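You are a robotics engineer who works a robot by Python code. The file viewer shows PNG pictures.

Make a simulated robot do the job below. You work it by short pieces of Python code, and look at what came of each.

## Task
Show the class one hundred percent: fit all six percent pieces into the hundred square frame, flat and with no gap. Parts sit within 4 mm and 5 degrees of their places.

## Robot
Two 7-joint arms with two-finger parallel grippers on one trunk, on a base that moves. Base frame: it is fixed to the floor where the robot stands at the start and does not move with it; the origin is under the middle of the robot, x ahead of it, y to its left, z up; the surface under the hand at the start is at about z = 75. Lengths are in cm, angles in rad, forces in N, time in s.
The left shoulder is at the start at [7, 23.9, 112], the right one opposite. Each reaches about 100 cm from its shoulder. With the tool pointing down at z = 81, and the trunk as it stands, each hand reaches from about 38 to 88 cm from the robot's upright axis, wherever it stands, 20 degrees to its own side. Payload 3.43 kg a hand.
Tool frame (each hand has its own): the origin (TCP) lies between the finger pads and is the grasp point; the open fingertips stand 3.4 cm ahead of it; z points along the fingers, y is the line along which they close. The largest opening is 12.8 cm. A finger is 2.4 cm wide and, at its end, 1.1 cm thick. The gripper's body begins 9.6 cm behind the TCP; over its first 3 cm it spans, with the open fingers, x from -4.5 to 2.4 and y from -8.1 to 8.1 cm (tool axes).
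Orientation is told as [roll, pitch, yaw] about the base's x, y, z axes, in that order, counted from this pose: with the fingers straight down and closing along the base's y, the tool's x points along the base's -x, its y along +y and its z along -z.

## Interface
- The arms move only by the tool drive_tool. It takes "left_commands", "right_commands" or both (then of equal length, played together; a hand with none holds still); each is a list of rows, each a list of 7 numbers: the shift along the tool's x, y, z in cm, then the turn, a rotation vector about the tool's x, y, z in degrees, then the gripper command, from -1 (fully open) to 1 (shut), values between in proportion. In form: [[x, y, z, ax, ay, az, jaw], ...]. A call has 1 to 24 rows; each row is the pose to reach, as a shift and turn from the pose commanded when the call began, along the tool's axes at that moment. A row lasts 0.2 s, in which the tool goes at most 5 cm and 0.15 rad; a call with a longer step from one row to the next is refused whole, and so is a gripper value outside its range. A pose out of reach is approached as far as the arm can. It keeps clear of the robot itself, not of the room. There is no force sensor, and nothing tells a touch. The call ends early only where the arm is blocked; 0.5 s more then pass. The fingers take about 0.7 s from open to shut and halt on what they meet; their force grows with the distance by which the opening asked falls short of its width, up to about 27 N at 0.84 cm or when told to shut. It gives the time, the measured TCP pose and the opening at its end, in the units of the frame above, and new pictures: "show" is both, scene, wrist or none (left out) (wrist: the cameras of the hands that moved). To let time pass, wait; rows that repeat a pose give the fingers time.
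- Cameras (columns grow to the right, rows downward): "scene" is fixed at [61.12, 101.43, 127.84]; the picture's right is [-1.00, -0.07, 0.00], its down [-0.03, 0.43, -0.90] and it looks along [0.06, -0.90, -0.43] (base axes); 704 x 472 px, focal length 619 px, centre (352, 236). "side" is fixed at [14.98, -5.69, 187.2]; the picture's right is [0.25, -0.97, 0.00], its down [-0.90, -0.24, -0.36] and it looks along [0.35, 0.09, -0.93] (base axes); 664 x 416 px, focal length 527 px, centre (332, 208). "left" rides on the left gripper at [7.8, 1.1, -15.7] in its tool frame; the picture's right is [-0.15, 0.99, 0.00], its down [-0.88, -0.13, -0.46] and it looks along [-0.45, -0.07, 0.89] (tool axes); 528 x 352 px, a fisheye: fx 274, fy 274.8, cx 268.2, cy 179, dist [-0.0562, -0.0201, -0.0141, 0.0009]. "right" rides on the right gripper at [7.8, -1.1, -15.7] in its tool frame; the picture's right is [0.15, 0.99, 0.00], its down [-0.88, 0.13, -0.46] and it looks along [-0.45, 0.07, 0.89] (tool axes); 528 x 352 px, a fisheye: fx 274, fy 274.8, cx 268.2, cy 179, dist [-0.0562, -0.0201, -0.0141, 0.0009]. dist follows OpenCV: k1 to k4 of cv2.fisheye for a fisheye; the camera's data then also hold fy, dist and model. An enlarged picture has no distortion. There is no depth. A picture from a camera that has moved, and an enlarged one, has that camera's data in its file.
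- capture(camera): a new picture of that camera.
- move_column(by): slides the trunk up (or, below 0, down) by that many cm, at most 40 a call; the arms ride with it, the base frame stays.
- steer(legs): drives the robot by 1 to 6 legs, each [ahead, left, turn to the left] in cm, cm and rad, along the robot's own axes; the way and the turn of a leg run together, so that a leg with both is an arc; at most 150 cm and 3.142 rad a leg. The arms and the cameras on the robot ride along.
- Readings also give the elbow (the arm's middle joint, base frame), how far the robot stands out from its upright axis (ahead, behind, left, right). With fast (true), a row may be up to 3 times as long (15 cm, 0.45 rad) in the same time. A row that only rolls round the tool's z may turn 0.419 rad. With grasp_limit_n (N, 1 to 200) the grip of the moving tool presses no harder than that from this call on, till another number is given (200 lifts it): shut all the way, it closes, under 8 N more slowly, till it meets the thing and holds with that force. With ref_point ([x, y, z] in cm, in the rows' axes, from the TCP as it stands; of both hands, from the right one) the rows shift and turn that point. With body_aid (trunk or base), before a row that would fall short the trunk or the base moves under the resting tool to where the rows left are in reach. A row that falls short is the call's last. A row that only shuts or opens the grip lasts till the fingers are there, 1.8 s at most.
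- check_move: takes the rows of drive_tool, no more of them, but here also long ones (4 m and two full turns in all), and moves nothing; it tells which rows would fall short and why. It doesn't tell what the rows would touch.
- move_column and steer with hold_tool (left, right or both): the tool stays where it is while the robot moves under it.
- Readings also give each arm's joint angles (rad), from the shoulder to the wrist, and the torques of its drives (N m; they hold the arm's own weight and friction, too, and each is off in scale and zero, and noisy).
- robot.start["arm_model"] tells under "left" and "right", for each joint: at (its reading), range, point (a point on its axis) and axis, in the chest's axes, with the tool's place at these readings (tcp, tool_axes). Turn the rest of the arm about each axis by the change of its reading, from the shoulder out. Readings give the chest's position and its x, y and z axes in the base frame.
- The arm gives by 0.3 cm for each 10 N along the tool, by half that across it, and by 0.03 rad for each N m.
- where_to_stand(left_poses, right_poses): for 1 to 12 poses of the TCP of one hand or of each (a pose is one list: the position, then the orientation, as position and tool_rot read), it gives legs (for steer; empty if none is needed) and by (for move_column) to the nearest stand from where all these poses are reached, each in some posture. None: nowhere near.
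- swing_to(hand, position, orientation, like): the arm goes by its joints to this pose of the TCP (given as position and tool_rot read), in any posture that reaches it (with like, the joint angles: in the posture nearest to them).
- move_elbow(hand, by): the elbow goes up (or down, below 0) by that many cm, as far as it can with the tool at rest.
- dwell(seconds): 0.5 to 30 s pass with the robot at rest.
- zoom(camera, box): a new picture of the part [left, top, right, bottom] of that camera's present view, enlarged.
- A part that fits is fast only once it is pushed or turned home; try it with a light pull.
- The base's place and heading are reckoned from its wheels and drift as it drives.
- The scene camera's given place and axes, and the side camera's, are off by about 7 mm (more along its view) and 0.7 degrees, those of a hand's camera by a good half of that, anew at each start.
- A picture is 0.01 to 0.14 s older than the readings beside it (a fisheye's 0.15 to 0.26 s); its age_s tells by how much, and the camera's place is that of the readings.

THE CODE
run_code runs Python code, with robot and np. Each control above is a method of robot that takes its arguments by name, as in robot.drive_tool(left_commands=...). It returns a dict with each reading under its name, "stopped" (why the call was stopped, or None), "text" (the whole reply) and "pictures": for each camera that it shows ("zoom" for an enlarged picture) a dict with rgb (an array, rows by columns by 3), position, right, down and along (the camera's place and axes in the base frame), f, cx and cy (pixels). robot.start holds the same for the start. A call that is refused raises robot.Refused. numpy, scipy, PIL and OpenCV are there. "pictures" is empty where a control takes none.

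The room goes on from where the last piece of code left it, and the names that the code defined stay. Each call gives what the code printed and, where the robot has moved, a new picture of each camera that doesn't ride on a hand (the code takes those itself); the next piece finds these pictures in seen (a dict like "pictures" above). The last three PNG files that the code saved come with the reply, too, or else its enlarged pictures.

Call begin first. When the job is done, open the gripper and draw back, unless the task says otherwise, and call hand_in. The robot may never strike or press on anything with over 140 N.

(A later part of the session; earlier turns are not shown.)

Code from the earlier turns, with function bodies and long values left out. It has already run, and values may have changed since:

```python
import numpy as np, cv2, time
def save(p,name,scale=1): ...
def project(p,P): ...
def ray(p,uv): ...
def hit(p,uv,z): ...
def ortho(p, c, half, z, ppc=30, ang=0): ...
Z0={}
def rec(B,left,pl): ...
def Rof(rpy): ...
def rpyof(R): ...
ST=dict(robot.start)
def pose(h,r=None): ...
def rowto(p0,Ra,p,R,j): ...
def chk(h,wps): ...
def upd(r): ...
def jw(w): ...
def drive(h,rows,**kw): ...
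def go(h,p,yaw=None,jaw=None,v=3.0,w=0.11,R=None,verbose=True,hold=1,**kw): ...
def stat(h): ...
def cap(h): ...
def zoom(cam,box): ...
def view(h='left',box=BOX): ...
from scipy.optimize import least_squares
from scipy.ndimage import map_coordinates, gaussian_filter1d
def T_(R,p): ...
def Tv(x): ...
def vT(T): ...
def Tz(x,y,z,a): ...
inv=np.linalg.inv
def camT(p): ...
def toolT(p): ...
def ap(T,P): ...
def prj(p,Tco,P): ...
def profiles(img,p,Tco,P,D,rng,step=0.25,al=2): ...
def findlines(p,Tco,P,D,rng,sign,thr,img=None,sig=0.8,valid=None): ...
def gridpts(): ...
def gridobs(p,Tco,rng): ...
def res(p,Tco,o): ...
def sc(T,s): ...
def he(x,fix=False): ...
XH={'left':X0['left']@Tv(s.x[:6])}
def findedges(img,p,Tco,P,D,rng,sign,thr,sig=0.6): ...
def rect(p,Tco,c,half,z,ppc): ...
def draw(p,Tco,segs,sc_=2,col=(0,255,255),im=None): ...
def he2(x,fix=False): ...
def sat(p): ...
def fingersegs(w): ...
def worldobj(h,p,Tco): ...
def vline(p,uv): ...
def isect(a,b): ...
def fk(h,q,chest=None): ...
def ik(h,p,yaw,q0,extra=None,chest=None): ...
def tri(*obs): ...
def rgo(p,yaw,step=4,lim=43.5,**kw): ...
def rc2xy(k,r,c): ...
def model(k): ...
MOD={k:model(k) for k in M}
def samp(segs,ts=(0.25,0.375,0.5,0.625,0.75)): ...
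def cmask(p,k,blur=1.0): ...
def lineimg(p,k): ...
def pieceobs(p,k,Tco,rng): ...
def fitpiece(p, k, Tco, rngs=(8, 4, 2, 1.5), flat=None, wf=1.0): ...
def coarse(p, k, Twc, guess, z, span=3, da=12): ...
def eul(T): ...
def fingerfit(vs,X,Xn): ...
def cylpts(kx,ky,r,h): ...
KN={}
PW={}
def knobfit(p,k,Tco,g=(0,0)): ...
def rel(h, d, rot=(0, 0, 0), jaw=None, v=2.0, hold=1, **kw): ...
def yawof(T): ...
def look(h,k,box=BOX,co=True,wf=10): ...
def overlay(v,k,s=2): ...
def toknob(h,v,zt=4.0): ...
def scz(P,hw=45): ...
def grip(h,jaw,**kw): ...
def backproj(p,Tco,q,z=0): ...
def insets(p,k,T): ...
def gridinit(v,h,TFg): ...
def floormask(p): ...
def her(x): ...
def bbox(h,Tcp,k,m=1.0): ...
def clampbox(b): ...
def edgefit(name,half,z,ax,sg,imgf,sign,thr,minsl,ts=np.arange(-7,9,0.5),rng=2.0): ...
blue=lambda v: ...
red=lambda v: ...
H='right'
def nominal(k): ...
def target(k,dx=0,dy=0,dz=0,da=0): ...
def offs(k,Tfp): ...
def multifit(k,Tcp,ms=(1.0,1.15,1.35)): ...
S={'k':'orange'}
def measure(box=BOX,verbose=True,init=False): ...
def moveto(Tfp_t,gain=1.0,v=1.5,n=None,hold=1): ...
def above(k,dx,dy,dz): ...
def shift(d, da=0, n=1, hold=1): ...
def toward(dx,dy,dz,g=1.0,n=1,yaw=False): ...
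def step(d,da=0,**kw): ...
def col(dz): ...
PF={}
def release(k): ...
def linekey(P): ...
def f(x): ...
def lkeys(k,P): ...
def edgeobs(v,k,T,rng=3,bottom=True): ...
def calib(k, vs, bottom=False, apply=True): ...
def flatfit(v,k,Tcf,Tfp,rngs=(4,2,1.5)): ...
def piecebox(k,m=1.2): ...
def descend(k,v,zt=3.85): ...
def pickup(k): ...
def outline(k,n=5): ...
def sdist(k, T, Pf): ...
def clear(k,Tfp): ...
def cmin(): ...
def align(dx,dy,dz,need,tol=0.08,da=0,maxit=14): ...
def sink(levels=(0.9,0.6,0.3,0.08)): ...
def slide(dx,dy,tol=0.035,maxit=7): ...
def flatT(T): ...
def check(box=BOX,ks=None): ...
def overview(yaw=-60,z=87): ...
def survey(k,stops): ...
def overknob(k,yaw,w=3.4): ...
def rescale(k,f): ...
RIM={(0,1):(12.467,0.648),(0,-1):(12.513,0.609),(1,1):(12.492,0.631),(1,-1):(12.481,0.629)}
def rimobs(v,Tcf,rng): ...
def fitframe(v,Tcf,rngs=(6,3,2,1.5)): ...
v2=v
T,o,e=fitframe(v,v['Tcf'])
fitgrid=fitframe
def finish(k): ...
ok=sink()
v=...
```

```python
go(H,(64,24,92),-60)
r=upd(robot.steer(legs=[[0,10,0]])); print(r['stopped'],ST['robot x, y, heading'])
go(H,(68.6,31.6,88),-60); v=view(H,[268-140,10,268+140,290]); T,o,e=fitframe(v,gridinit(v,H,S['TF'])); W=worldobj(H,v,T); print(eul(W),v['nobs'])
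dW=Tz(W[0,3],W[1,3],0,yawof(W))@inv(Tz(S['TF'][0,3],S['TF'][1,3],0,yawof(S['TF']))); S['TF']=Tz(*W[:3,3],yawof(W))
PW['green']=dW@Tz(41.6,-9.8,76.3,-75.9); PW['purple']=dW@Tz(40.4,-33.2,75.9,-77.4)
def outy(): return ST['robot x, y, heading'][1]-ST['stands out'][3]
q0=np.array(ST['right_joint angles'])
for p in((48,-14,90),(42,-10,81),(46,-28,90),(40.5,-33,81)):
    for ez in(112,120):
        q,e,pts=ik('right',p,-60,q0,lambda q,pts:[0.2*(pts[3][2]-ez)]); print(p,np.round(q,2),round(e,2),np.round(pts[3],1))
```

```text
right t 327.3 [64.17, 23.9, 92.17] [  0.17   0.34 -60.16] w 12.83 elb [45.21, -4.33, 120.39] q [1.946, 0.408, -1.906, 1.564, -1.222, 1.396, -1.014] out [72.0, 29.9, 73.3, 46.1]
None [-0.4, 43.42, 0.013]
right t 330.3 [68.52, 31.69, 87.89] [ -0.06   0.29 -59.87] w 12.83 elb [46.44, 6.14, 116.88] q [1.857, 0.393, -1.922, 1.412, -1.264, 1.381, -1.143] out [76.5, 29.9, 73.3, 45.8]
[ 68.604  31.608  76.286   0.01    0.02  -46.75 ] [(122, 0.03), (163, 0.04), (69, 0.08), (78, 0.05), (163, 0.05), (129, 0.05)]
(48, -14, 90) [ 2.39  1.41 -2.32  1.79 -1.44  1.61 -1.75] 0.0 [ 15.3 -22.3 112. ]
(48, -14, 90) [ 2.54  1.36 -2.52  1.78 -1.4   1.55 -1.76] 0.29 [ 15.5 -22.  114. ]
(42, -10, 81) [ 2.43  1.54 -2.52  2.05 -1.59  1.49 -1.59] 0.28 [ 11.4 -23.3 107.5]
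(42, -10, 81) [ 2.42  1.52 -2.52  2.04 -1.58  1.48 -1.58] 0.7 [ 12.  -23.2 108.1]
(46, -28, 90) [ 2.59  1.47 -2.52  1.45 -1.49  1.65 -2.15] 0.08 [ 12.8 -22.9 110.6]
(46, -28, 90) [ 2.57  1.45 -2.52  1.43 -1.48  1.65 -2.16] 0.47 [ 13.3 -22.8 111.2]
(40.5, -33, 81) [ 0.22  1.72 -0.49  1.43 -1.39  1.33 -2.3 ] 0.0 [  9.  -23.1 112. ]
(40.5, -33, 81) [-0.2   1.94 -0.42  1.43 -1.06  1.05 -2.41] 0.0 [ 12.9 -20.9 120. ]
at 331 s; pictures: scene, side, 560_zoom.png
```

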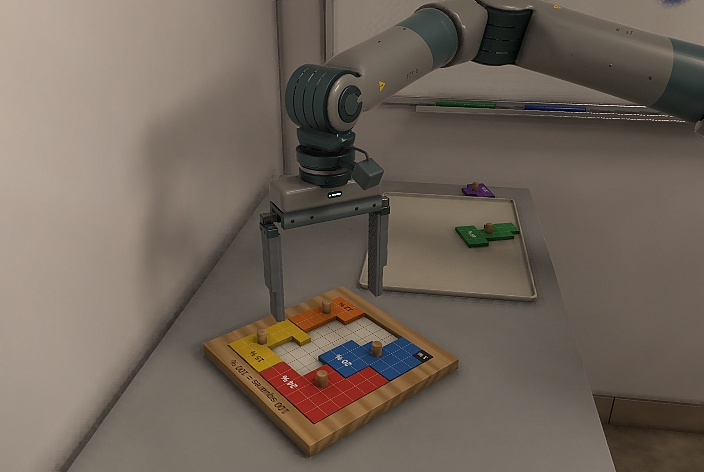

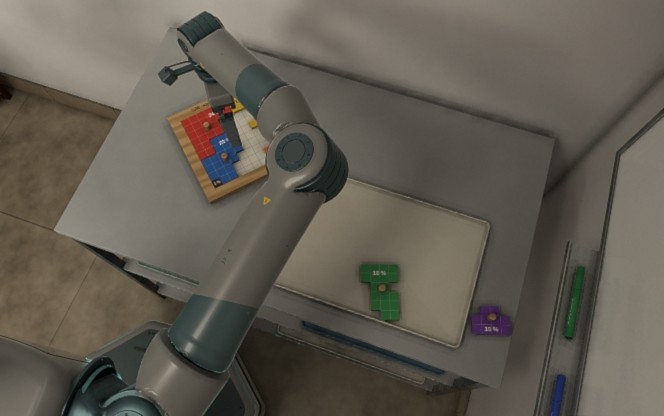

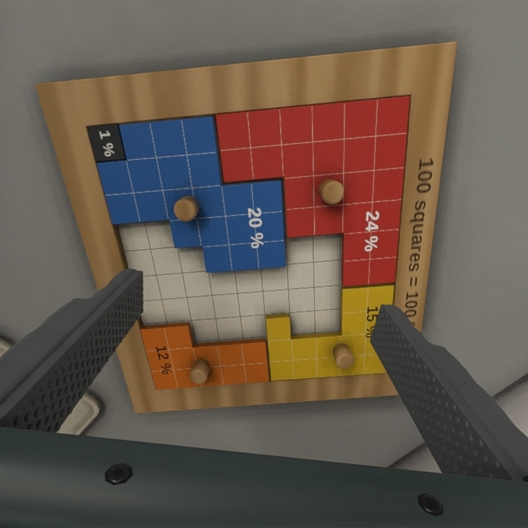

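```python
def survey(k,stops):
    c=PW[k][:3,3]; vs=[]
    for yaw,ahead,zz in stops:
        p=c+ahead*np.array([np.cos(np.radians(yaw)),np.sin(np.radians(yaw)),0]); p[2]=zz; go(H,p,yaw,jaw=-1,v=2)
        assert outy()>-41
        for m in(1.35,1.15):
            v=look(H,k,box=piecebox(k,m)); vs.append((v,v['T'],(toolT(v)@XH[H])[2,:3]))
    Ts=calib(k,vs)
    for (v,_,_),T in zip(vs,Ts): v['T']=T; print('   z',worldobj(H,v,T)[2,3].round(2),end='')
    PW[k]=worldobj(H,vs[-1][0],Ts[-1]); print(eul(PW[k]),'knob',KN[k],knobfit(vs[-1][0],k,Ts[-1],KN[k]))
    return vs
print(chk(H,[(58,8,90,-45),(47.5,-13,90,-30),(42,-14,88,-90),(41.5,-10,80,-100)]))
go(H,(58,8,90),-45)
vs=survey('green',[(-30,7,90),(-100,5,88)])
v=overknob('green',-100)
save(np.hstack([overlay(vs[1][0],'green',1),overlay(v,'green',1)]),'a.png',1.3)
```

```text
every row is in reach
right t 333.2 [57.88, 8.14, 90.1] [  0.34  -0.17 -45.26] w 12.83 elb [32.06, -14.04, 116.42] q [2.004, 0.97, -1.981, 1.833, -1.356, 1.459, -1.541] out [64.6, 29.9, 73.2, 65.8]
right t 336.1 [47.88, -13.48, 90.27] [ -0.34  -0.17 -29.74] w 12.83 elb [15.37, -22.73, 109.94] q [2.084, 1.442, -1.943, 1.819, -1.48, 1.689, -2.244] out [52.9, 29.9, 73.1, 73.0]
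green world [ 41.684  -9.717  76.109  -0.04    0.01  -75.9  ] n 110 err 0.013 knob base in tool [ 7.59  0.25 14.19]
green world [ 41.687  -9.725  76.108  -0.04    0.02  -75.89 ] n 109 err 0.014 knob base in tool [ 7.58  0.24 14.19]
right t 340.0 [40.64, -14.53, 88.05] [  -0.17    0.06 -100.1 ] w 12.83 elb [8.26, -23.65, 106.06] q [2.018, 1.627, -1.85, 1.979, -1.524, 1.735, -1.028] out [48.7, 29.9, 73.1, 73.7]
green world [ 41.65   -9.709  76.137  -0.     -0.01  -76.   ] n 109 err 0.011 knob base in tool [ 4.98 -0.16 11.88]
green world [ 41.647  -9.715  76.139  -0.     -0.01  -76.04 ] n 110 err 0.011 knob base in tool [ 4.98 -0.16 11.88]
green c1:+0.020 c2:+0.010 c3:+0.000 r1:-0.027 r2:-0.017 r3:-0.006 r4:+0.002 r5:+0.014 edges [100, 100, 75, 75] res [0.1, 0.1, 0.1, 0.09]
   z 76.24   z 76.25   z 76.27   z 76.28[ 41.652  -9.688  76.281   0.01    0.    -76.04 ] knob [-0.175 -0.275] [-0.175 -0.25 ]
right t 345.5 [41.5, -9.54, 83.27] [  0.11  -0.29 -99.92] w 3.41 elb [10.64, -23.63, 106.74] q [1.916, 1.573, -1.901, 2.091, -1.569, 1.585, -0.871] out [48.1, 29.9, 73.1, 73.9]
green world [ 41.676  -9.85   76.171  -0.      0.07  -75.93 ] n 67 err 0.016 knob base in tool [-0.17 -0.13  7.11]
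at 346 s; pictures: scene, side, a.png
```

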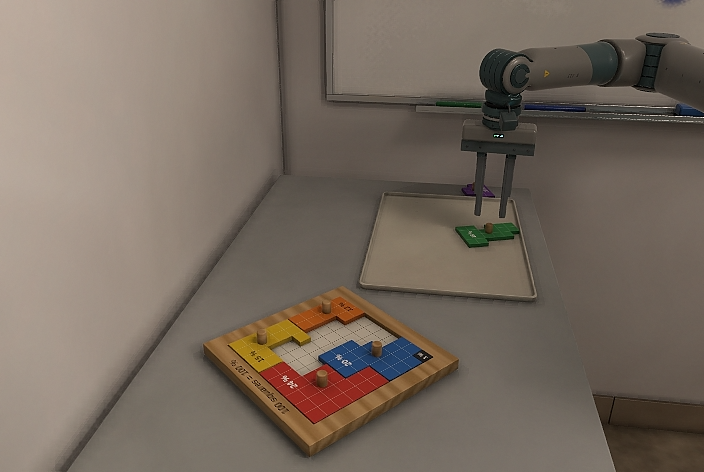

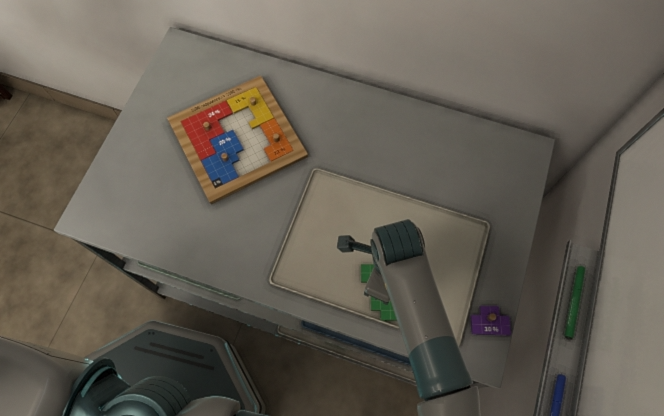

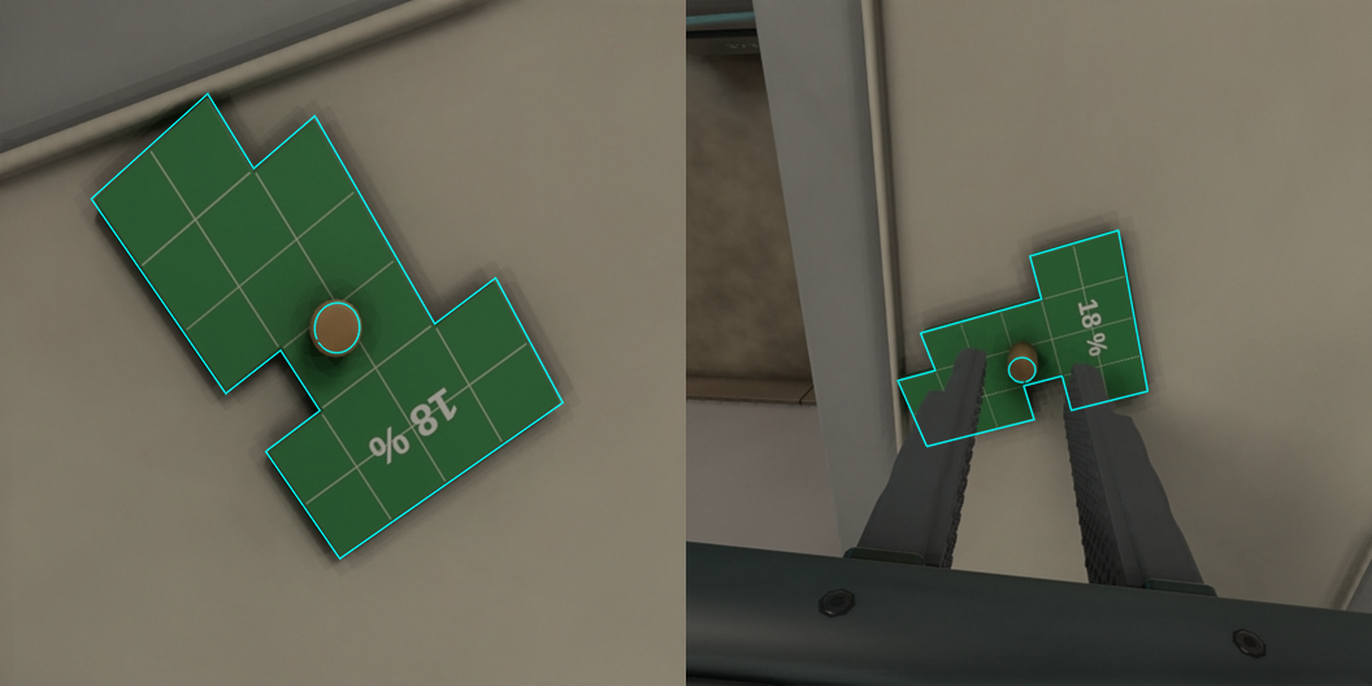

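```python
rescale('green',0.998)
v=descend('green',v)
assert np.abs(v['kt']-[0,0,3.85]).max()<0.25
v=pickup('green'); save(overlay({**v,'T':S['Tcp']},'green',1),'b.png')
def best(k):
    b=max((min(clear(k,target(k,x,y,0,a)).values())-0.05*np.hypot(x,y)-0.01*abs(a),x,y,a) for x in np.arange(-.1,.11,.02) for y in np.arange(-.1,.11,.02) for a in(-.3,-.15,0,.15)); print('best',np.round(b,3),clear(k,target(k,b[1],b[2],0,b[3]))); return b[1:]
bx,by,ba=best('green')
go(H,(56,8,89),-85,v=2.5)
above('green',bx,by,6); measure()
moveto(target('green',bx,by,2.2,ba)); measure()
ok=align(bx,by,1.1,0.085,da=ba,maxit=20); print(S['v']['nobs'])
save(S['v'],'a.png',2)
```

```text
green world [ 41.64   -9.643  76.285   0.03    0.04  -75.96 ] n 62 err 0.019 knob base in tool [ 0.08 -0.07  4.94]
green world [ 41.643  -9.756  76.242  -0.02    0.04  -75.95 ] n 55 err 0.016 knob base in tool [-0.    0.07  3.77]
width 1.27
green world [ 41.549  -9.765  76.231  -0.06   -0.03  -75.88 ] n 66 err 0.016 knob base in tool [-0.04  0.01  3.79]
in hand change [-0.003  0.002  0.005  0.12   0.03   0.04 ] 208 0.044 width 1.27 tool<-piece [ -0.033   0.014   3.786 179.73   -0.15  155.97 ]
best [0.108 0.02  0.    0.   ] {'orange': 0.161, 'yellow': 0.114, 'red': 0.158, 'blue': 0.109}
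right t 356.0 [55.93, 8.07, 89.2] [  0.    -0.23 -85.03] w 1.27 elb [31.33, -15.2, 114.27] q [1.901, 1.021, -1.845, 1.901, -1.412, 1.525, -0.796] out [62.6, 29.9, 73.2, 66.8]
right t 358.4 [70.79, 30.13, 86.67] [  0.34   0.06 -70.93] w 1.27 elb [47.17, 5.68, 113.37] q [1.756, 0.41, -1.792, 1.337, -1.375, 1.461, -0.997] out [77.8, 29.9, 73.3, 46.2]
off [0.189 0.257 5.807] [-0.07 -0.02 -0.09] | grid 515 0.009 | slip [ 0. -0. -0.] [ 0. -0.  0.] | F [ 68.614  31.57   76.218 -46.75 ]
off [-0.045 -0.112  2.162] [-0.06 -0.03 -0.1 ] | grid 532 0.012 | slip [ 0. -0. -0.] [ 0. -0.  0.] | F [ 68.65   31.512  76.331 -46.82 ]
off [-0.002 -0.047  1.159] [-0.07  0.   -0.1 ] | grid 528 0.013 | slip [ 0. -0. -0.] [ 0.1 -0.   0. ] | F [ 68.599  31.553  76.255 -46.73 ]
off [ 0.023 -0.063  1.139] [-0.07 -0.   -0.1 ] | grid 524 0.011 | slip [ 0. -0. -0.] [ 0.1 -0.   0. ] | F [ 68.631  31.567  76.339 -46.72 ]
off [ 0.107 -0.004  1.126] [-0.06 -0.   -0.1 ] | grid 528 0.012 | slip [ 0. -0. -0.] [ 0.1 -0.   0. ] | F [ 68.653  31.603  76.297 -46.74 ]
off [-0.031  0.111  1.116] [-0.06  0.01 -0.1 ] | grid 531 0.012 | slip [ 0. -0.  0.] [ 0.1 -0.   0. ] | F [ 68.691  31.537  76.304 -46.78 ]
off [-0.014  0.098  1.107] [-0.07  0.   -0.09] | grid 531 0.013 | slip [ 0. -0. -0.] [ 0.1 -0.   0. ] | F [ 68.691  31.545  76.303 -46.79 ]
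off [ 0.048 -0.038  1.08 ] [-0.07  0.01 -0.1 ] | grid 530 0.012 | slip [ 0. -0. -0.] [ 0.1 -0.   0. ] | F [ 68.592  31.581  76.238 -46.79 ]
off [-0.014  0.009  0.959] [-0.07  0.   -0.1 ] | grid 526 0.011 | slip [ 0. -0. -0.] [ 0.1 -0.   0. ] | F [ 68.598  31.641  76.299 -46.75 ]
off [ 0.007 -0.005  1.054] [-0.07  0.01 -0.1 ] | grid 523 0.012 | slip [ 0. -0. -0.] [ 0.1 -0.   0. ] | F [ 68.608  31.59   76.381 -46.79 ]
aligned {'orange': 0.176, 'yellow': 0.106, 'red': 0.157, 'blue': 0.097}
[(42, 0.02), (89, 0.03), (42, 0.06), (59, 0.06), (163, 0.04), (128, 0.02)]
at 370 s; pictures: scene, side, b.png, a.png
```

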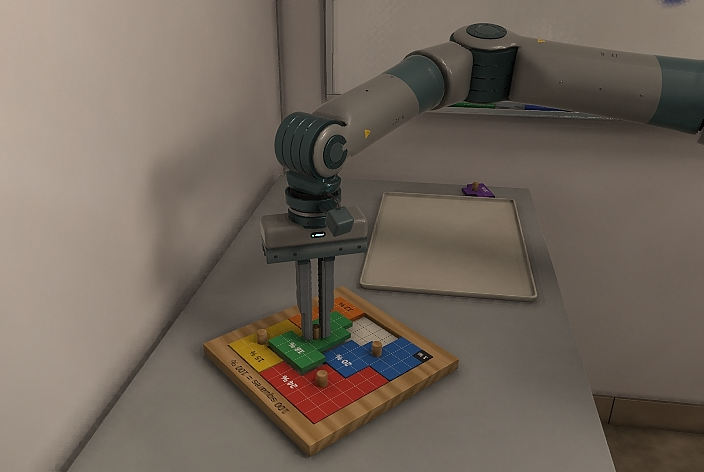

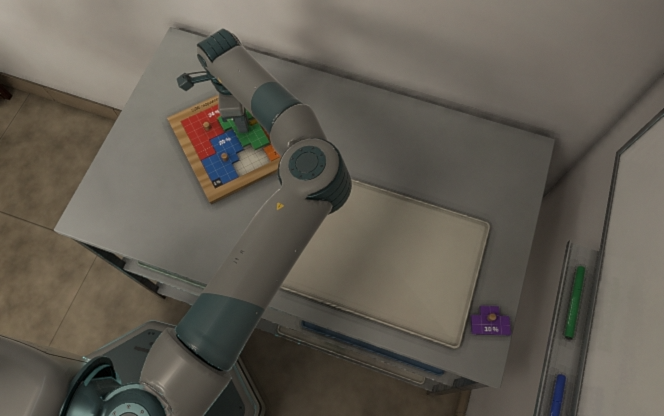

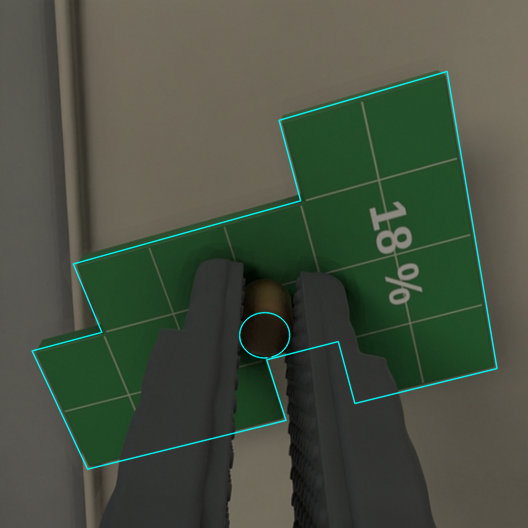

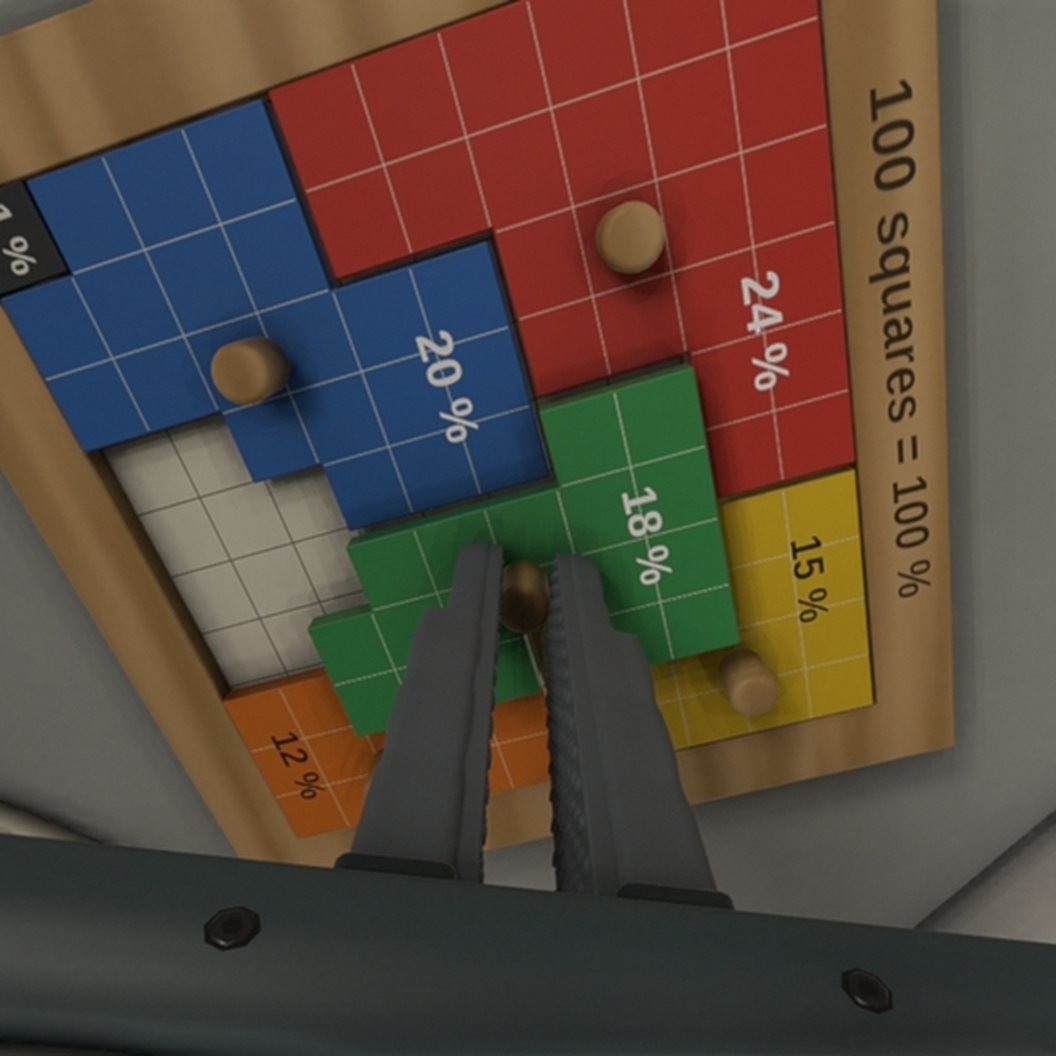

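```python
ok=sink((0.88,0.65,0.35,0.08))
if ok:
    slide(0.06,0.05,tol=0.05,maxit=4); save(zoom(H,clampbox(bbox(H,S['Tcp'],'green',1.2))),'b.png',1.3)
    finish('green'); v=overview(-100); save(v,'a.png',2)
```

```text
column -0.174 -> moved [ 0.024 -0.019 -0.113  0.001 -0.005 -0.004]  off [ 0.031 -0.024  0.941 -0.066  0.002 -0.103] slip [ 0. -0.  0.] [ 0.1 -0.   0. ]
column -0.291 -> moved [ 0.019 -0.021 -0.281  0.01  -0.011  0.004]  off [ 0.05  -0.046  0.66  -0.056 -0.009 -0.099] slip [ 0. -0.  0.] [ 0.1 -0.   0.1]
column -0.31 -> moved [-0.024  0.035 -0.373 -0.009  0.013  0.007]  off [ 0.027 -0.011  0.287 -0.064  0.004 -0.091] slip [ 0. -0.  0.] [ 0.1 -0.1  0.1]
column -0.207 -> moved [ 0.031 -0.027 -0.224 -0.001 -0.001 -0.013]  off [ 0.058 -0.038  0.063 -0.065  0.003 -0.105] slip [ 0. -0. -0.] [ 0.1 -0.1  0.1]
{'orange': 0.125, 'yellow': 0.073, 'red': 0.189, 'blue': 0.149}
off [0.068 0.077 0.053] [-0.07  0.   -0.11] | grid 519 0.013 | slip [ 0. -0. -0.] [ 0.1 -0.1  0.1] | F [ 68.555  31.603  76.248 -46.74 ]
{'orange': 0.116, 'yellow': 0.049, 'red': 0.073, 'blue': 0.158}
column -0.043 -> moved [-0.004  0.005  0.     0.001  0.005  0.003]  off [ 0.064  0.082  0.053 -0.07   0.01  -0.111] slip [ 0. -0.  0.] [ 0.1 -0.1  0.1]
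frame [ 68.662  31.624  76.278   0.05   -0.04  -46.82 ] 733 0.012
   orange flat [ 0.062 -0.072 -0.002] 68 0.051 free [ 0.1  -0.1  -0.08 -0.25  0.32 -0.17]
   yellow flat [ 0.034  0.007 -0.277] 82 0.032 free [ 0.03  0.01  0.01 -0.02  0.09 -0.28]
   red flat [-0.06   0.039 -0.008] 170 0.02 free [-0.06  0.04  0.01  0.08  0.   -0.01]
   blue flat [ 0.007 -0.061 -0.258] 106 0.012 free [ 0.01 -0.06 -0.    0.    0.04 -0.27]
   green flat [ 0.061  0.08  -0.05 ] 107 0.031 free [ 0.07  0.07 -0.02 -0.01  0.06 -0.05]
at 384 s; pictures: scene, side, b.png, a.png
```

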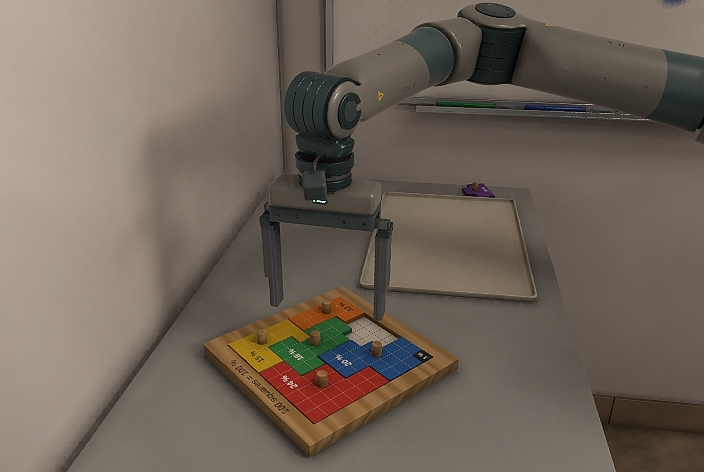

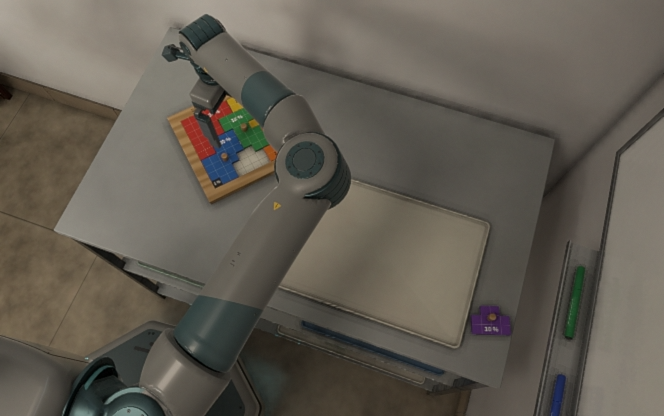

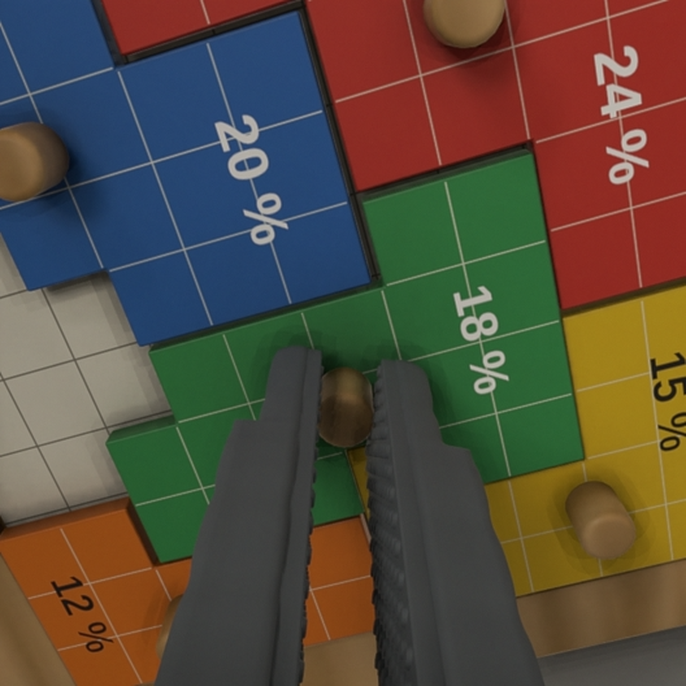

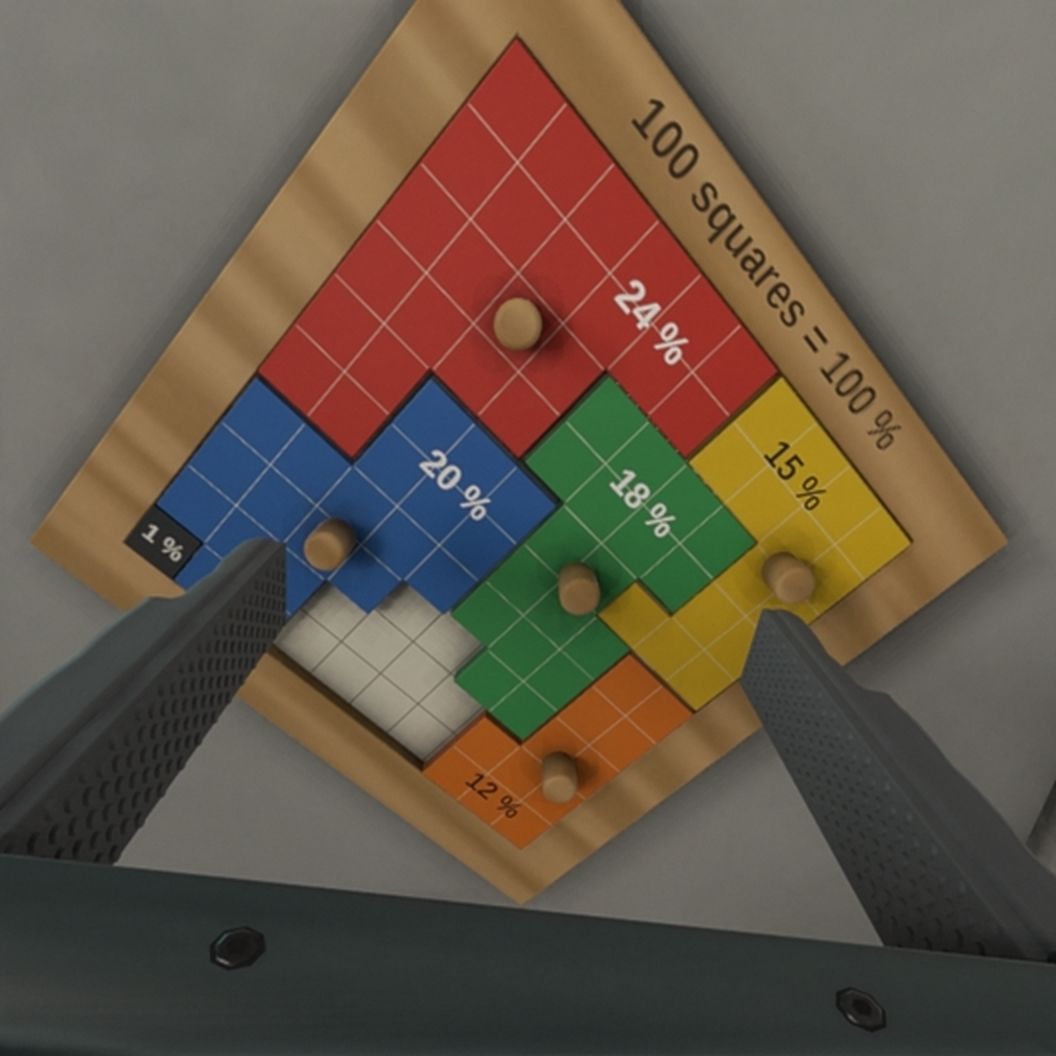

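```python
_=best('purple')
PW['blue']=S['TF']@PF['blue']
v=overknob('blue',-100); v=descend('blue',v)
assert np.abs(v['kt']-[0,0,3.85]).max()<0.25
grip(H,1.0); print(ST['right_width']); v=look(H,'blue',co=False,wf=30)
S['k']='blue'; S['held']='blue'; S['Tcp'],n,e,_=multifit('blue',v['T']); measure()
col(0.1)
slide(-0.02,0.1,tol=0.04,maxit=8)
```

```text
best [ 0.039  0.    -0.02   0.   ] {'wall': 0.04, 'orange': 0.182, 'blue': 0.057, 'green': 0.175}
right t 389.0 [61.78, 32.35, 84.12] [   0.      0.11 -100.21] w 3.44 elb [45.89, 2.62, 113.58] q [1.784, 0.482, -1.834, 1.691, -1.403, 1.382, -0.216] out [68.9, 29.9, 73.3, 48.6]
blue world [ 62.403  32.734  77.019  -0.01    0.    -47.1  ] n 104 err 0.022 knob base in tool [-0.22  0.17  7.1 ]
blue world [ 62.431  32.61   77.048  -0.06    0.    -47.05 ] n 98 err 0.021 knob base in tool [-0.1  -0.06  4.86]
blue world [ 62.452  32.671  77.113  -0.01    0.02  -47.01 ] n 88 err 0.02 knob base in tool [-0.06  0.03  3.96]
1.28
blue world [ 62.487  32.681  77.088  -0.02   -0.01  -46.78 ] n 100 err 0.017 knob base in tool [ 0.03 -0.02  3.97]
off [-0.025 -0.078 -0.002] [-0.05  0.01 -0.02] | grid 427 0.009 | slip [-0.  0.  0.] [ 0.  0. -0.] | F [ 68.694  31.588  76.295 -46.74 ]
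column 0.1 -> moved [-0.039  0.008  0.088 -0.08  -0.033  0.018]  off [-0.064 -0.07   0.086 -0.135 -0.02  -0.004] slip [-0.  0.  0.] [ 0.  0. -0.]
off [-0.053  0.036  0.076] [-0.08  0.03 -0.01] | grid 433 0.008 | slip [-0.  0.  0.] [ 0.  0. -0.] | F [ 68.612  31.542  76.211 -46.75 ]
off [-0.022  0.074  0.063] [-0.02 -0.05  0.06] | grid 435 0.038 | slip [-0.    0.    0.01] [ 0. -0. -0.] | F [ 68.705  31.662  76.231 -46.78 ]
{'wall': 0.036, 'tile': 0.093, 'red': 0.081, 'green': 0.123}
at 398 s; pictures: scene, side, 674_zoom.png, 677_zoom.png, 680_zoom.png
```

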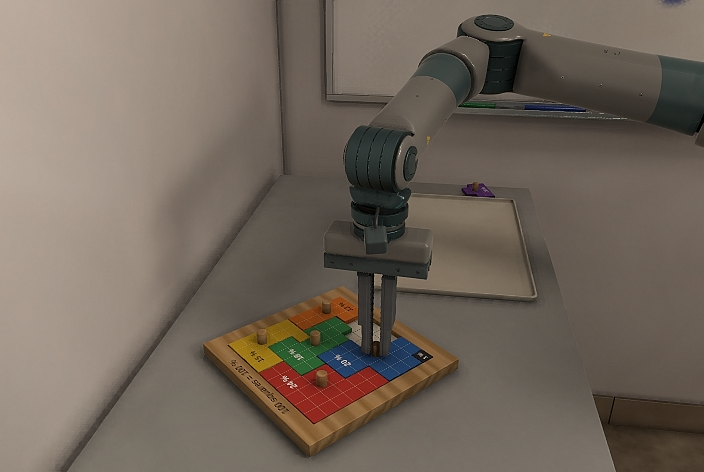

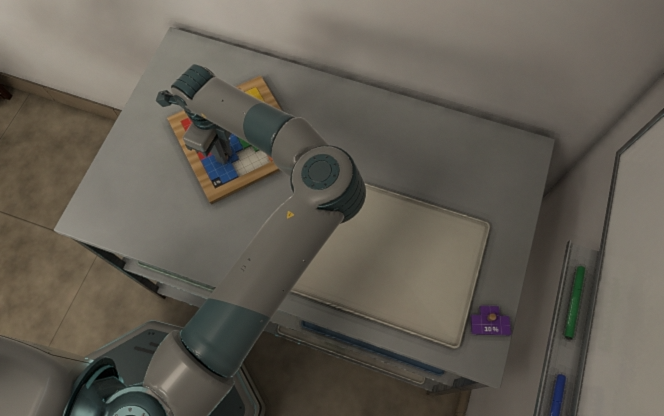

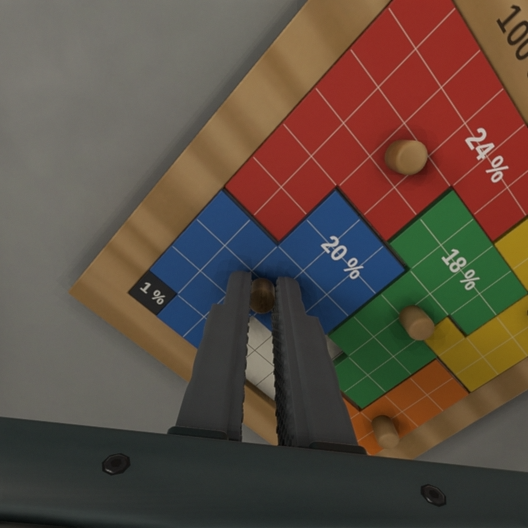

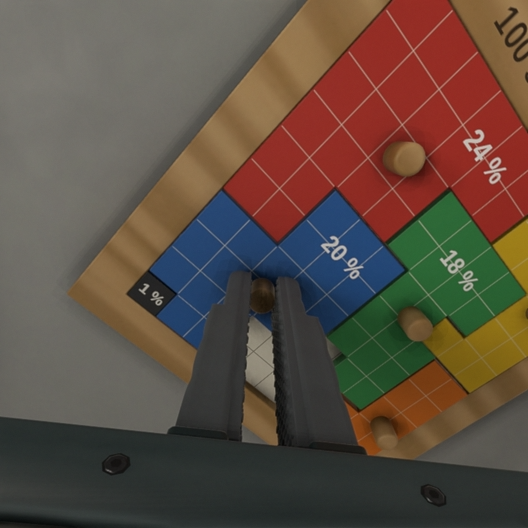

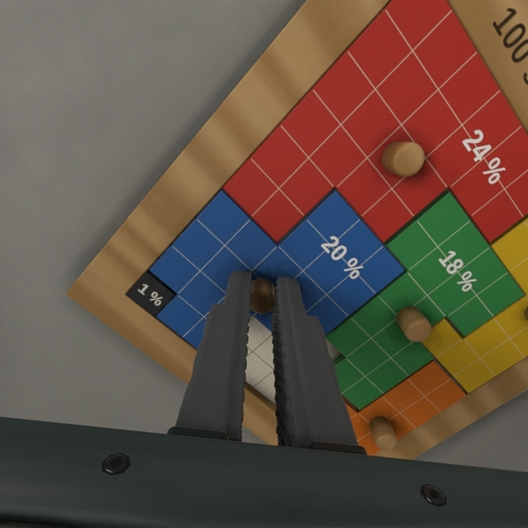

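```python
finish('blue'); S['held']=None
v=overview(-100); v=check([268-140,10,268+140,290]); print(v['nobs']); bx,by,ba=best('purple'); save(v,'a.png',2)
```

```text
column -0.053 -> moved [ 0.009 -0.003  0.006 -0.004 -0.005 -0.007]  off [-0.013  0.071  0.07  -0.02  -0.053  0.052] slip [-0.  0.  0.] [ 0.  0. -0.]
frame [ 68.634  31.592  76.316  -0.04   -0.01  -46.81 ] 735 0.032
   orange flat [ 0.062 -0.074 -0.   ] 68 0.051 free [ 0.11 -0.11 -0.1  -0.18  0.52 -0.18]
   yellow flat [ 0.037  0.    -0.263] 84 0.026 free [ 0.03 -0.    0.02  0.12  0.15 -0.21]
   red flat [-0.062  0.056  0.012] 169 0.036 free [-0.06  0.06  0.02  0.09  0.04  0.02]
   blue flat [-0.021  0.083  0.01 ] 106 0.019 free [-0.02  0.08  0.01  0.19  0.05  0.02]
   green flat [ 0.064  0.069 -0.043] 107 0.045 free [ 0.08  0.06 -0.04  0.01  0.04 -0.04]
frame [ 68.631  31.59   76.314  -0.01    0.01  -46.79 ] 735 0.016
   orange flat [ 0.062 -0.075 -0.012] 67 0.04 free [ 0.1  -0.11 -0.09 -0.2   0.52 -0.2 ]
   yellow flat [ 0.037  0.002 -0.274] 84 0.02 free [ 0.03  0.    0.01  0.05  0.08 -0.25]
   red flat [-0.061  0.062 -0.008] 169 0.031 free [-0.06  0.06  0.02  0.07  0.05 -0.01]
   blue flat [-0.024  0.088 -0.013] 107 0.018 free [-0.02  0.09  0.    0.13  0.01 -0.  ]
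   green flat [ 0.063  0.072 -0.061] 108 0.041 free [ 0.07  0.06 -0.04 -0.03  0.05 -0.06]
[(42, 0.03), (158, 0.04), (67, 0.04), (84, 0.02), (169, 0.06), (107, 0.06), (108, 0.04)]
best [0.117 0.    0.06  0.   ] {'wall': 0.12, 'orange': 0.181, 'blue': 0.144, 'green': 0.13}
at 407 s; pictures: scene, side, a.png
```

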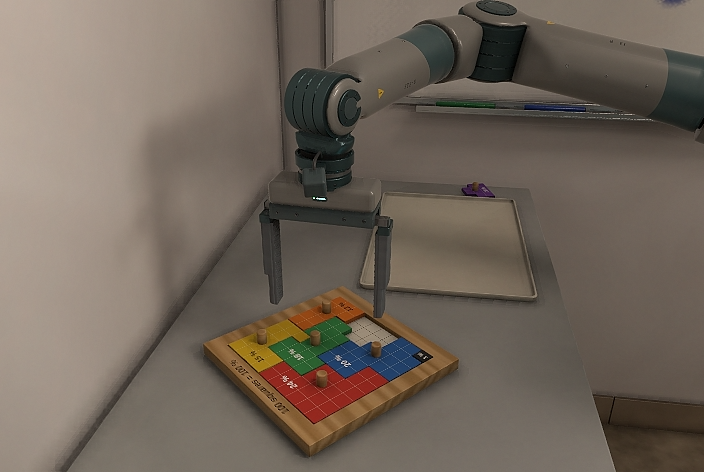

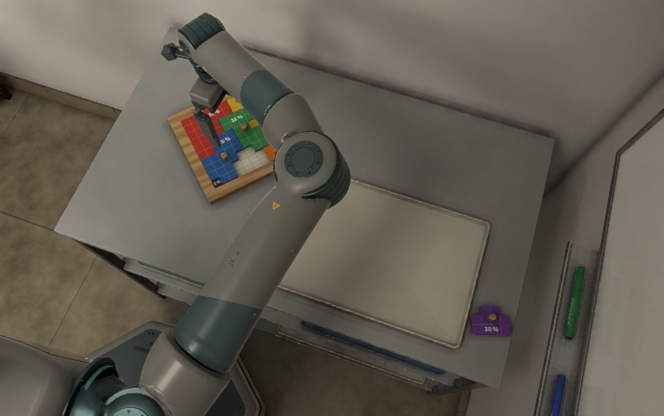

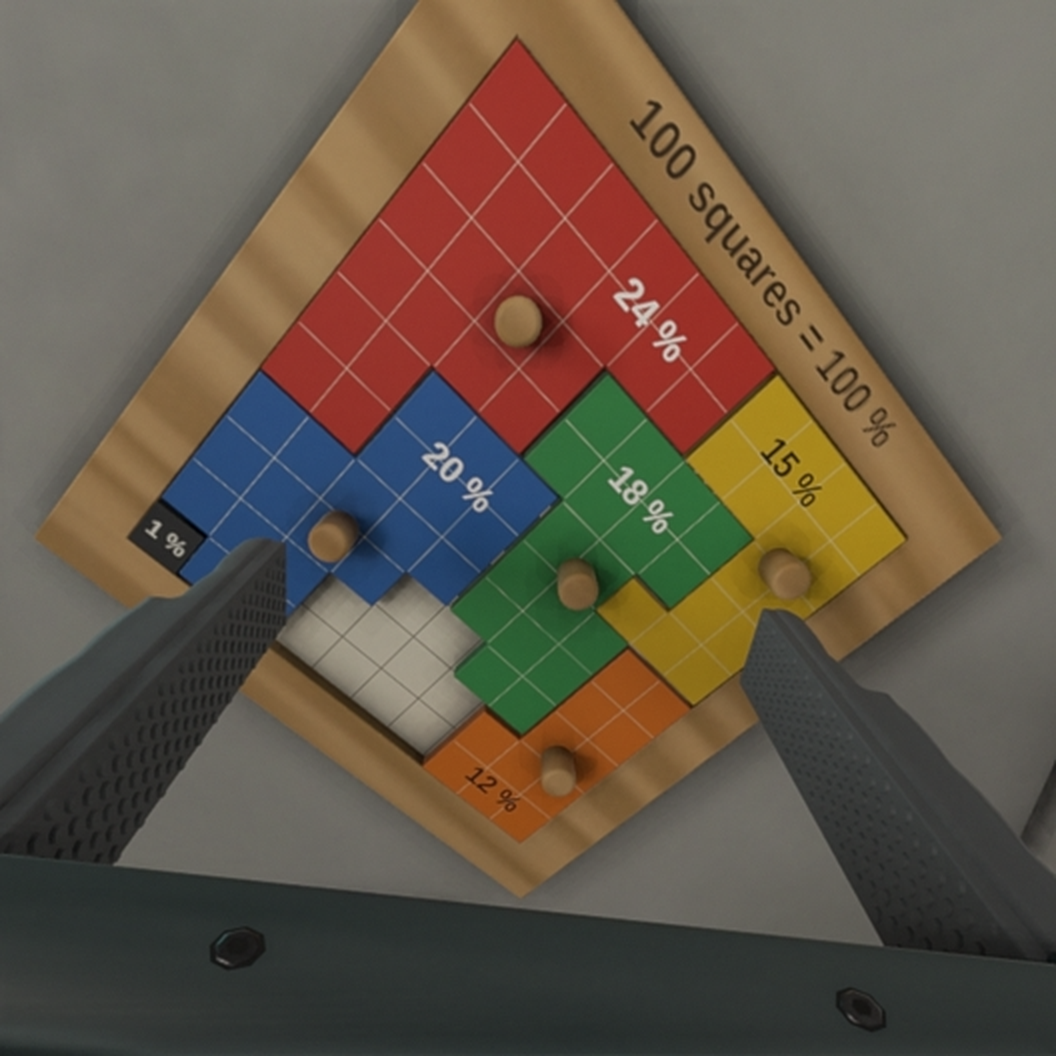

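```python
go(H,(58,8,92),-94,jaw=jw(5))
go(H,(46,-20,94),-94,v=2); grip(H,jw(5))
pa=cap(H); save(pa,'r.png',2)
zs=zoom('scene',[390,70,530,165]); save(zs,'zs.png',1.5)
zd=zoom('side',[500,210,660,310]); save(zd,'zd.png',1.5)
```

```text
right t 410.0 [58.42, 7.73, 92.11] [  0.34   0.11 -93.74] w 4.98 elb [32.31, -14.27, 114.55] q [1.943, 0.981, -1.824, 1.801, -1.365, 1.574, -0.703] out [64.9, 29.9, 73.2, 65.8]
right t 413.7 [45.56, -19.49, 93.76] [ -0.11   0.11 -94.14] w 4.98 elb [12.89, -23.23, 108.18] q [2.005, 1.506, -1.728, 1.702, -1.504, 1.84, -1.286] out [51.9, 29.9, 73.2, 72.7]
at 414 s; pictures: scene, side, r.png, zs.png, zd.png
```

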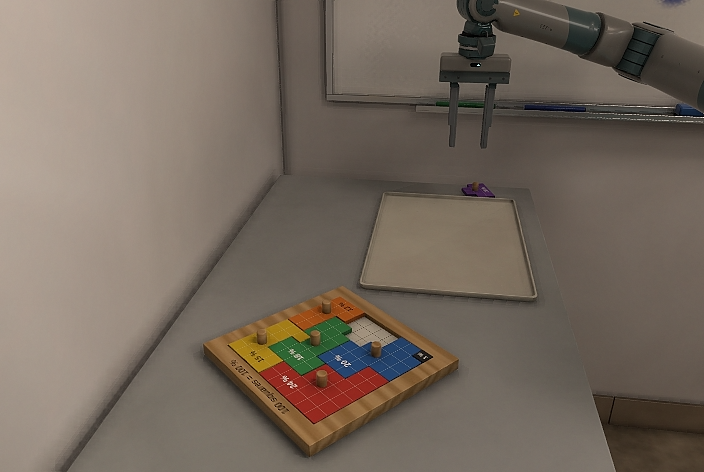

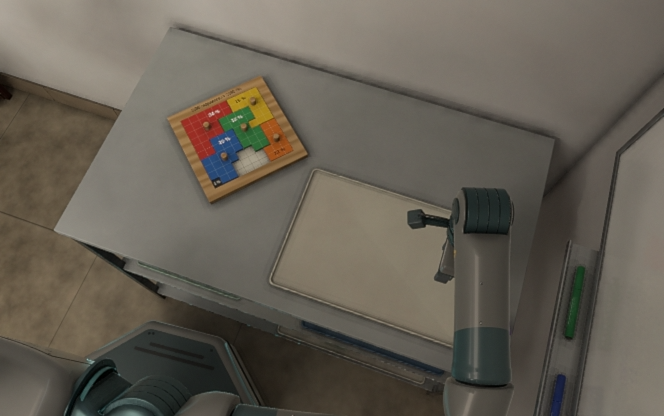

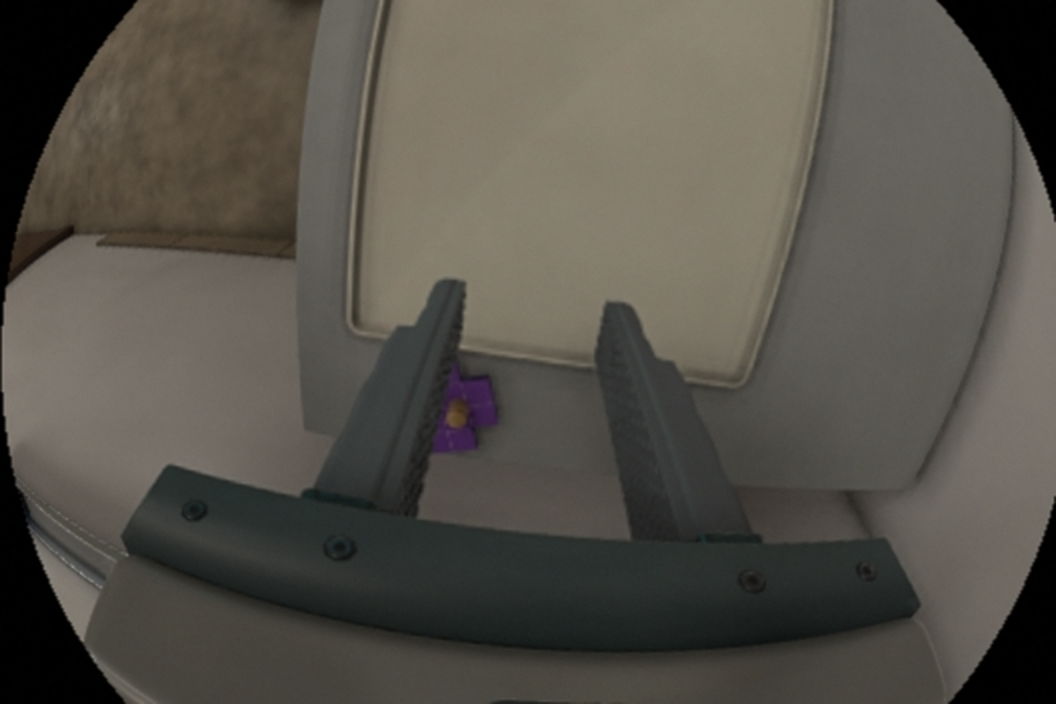

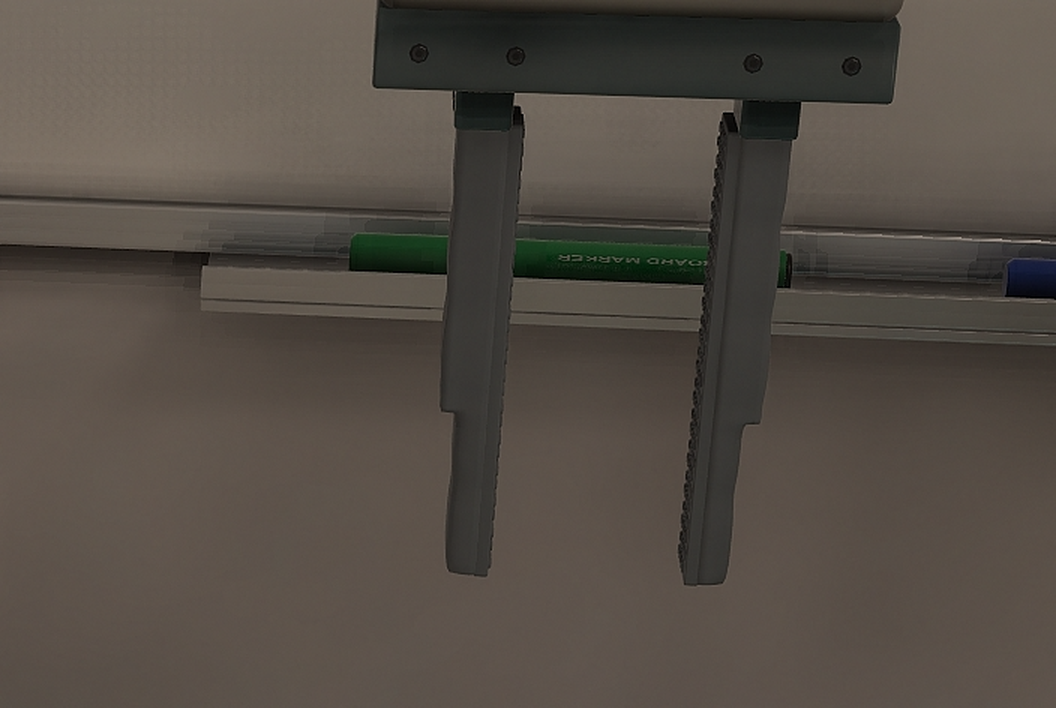

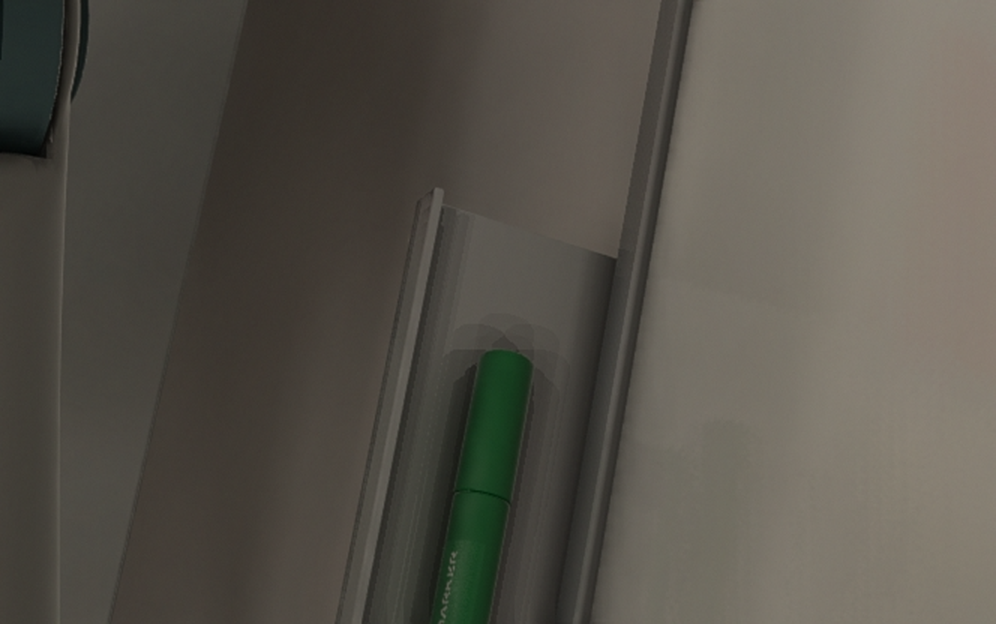

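```python
Lc,err=tri((zs,[202/1.5,268/1.5]),(zd,[434/1.5,188/1.5])); print('ledge corner',Lc,err)
e2=hit(zd,[354/1.5,620/1.5],Lc[2]); print('edge further',e2)
zk=zoom('scene',[450,170,510,210]); save(zk,'zk.png')
Tk=inv(camT(Z0['purple']))@Tz(40.854,-33.362,75.568,-77.13); kt_=prj(Z0['purple'],Tk,np.array([[*KN['purple'],2.0]]))[0]+0.5
a=zk['rgb'].astype(int); m=(a[...,0]>a[...,2]+25)&(a[...,0]>a[...,1]+10); ys,xs=np.nonzero(m); top=[xs.mean(),ys.min()+0.35*0.7*zk['f']/145]
K,err=tri((zk,top),(Z0['purple'],kt_)); print('knob top',K,err)
d=e2-Lc; d/=np.linalg.norm(d); print('knob to ledge, sideways',np.cross(d,K-Lc)[2], 'ledge direction',np.degrees(np.arctan2(-d[1],-d[0])))
```

```text
ledge corner [ 56.02622236 -41.25155316  92.7454224 ] [0.22, 0.22]
edge further [ 42.05877782 -40.19649302  92.7454224 ]
knob top [ 41.61156428 -33.1871336   77.3457966 ] [0.07, 0.07]
knob to ledge, sideways -6.95576216622554 ledge direction -4.319753053902633
at 414 s; pictures: zk.png
```

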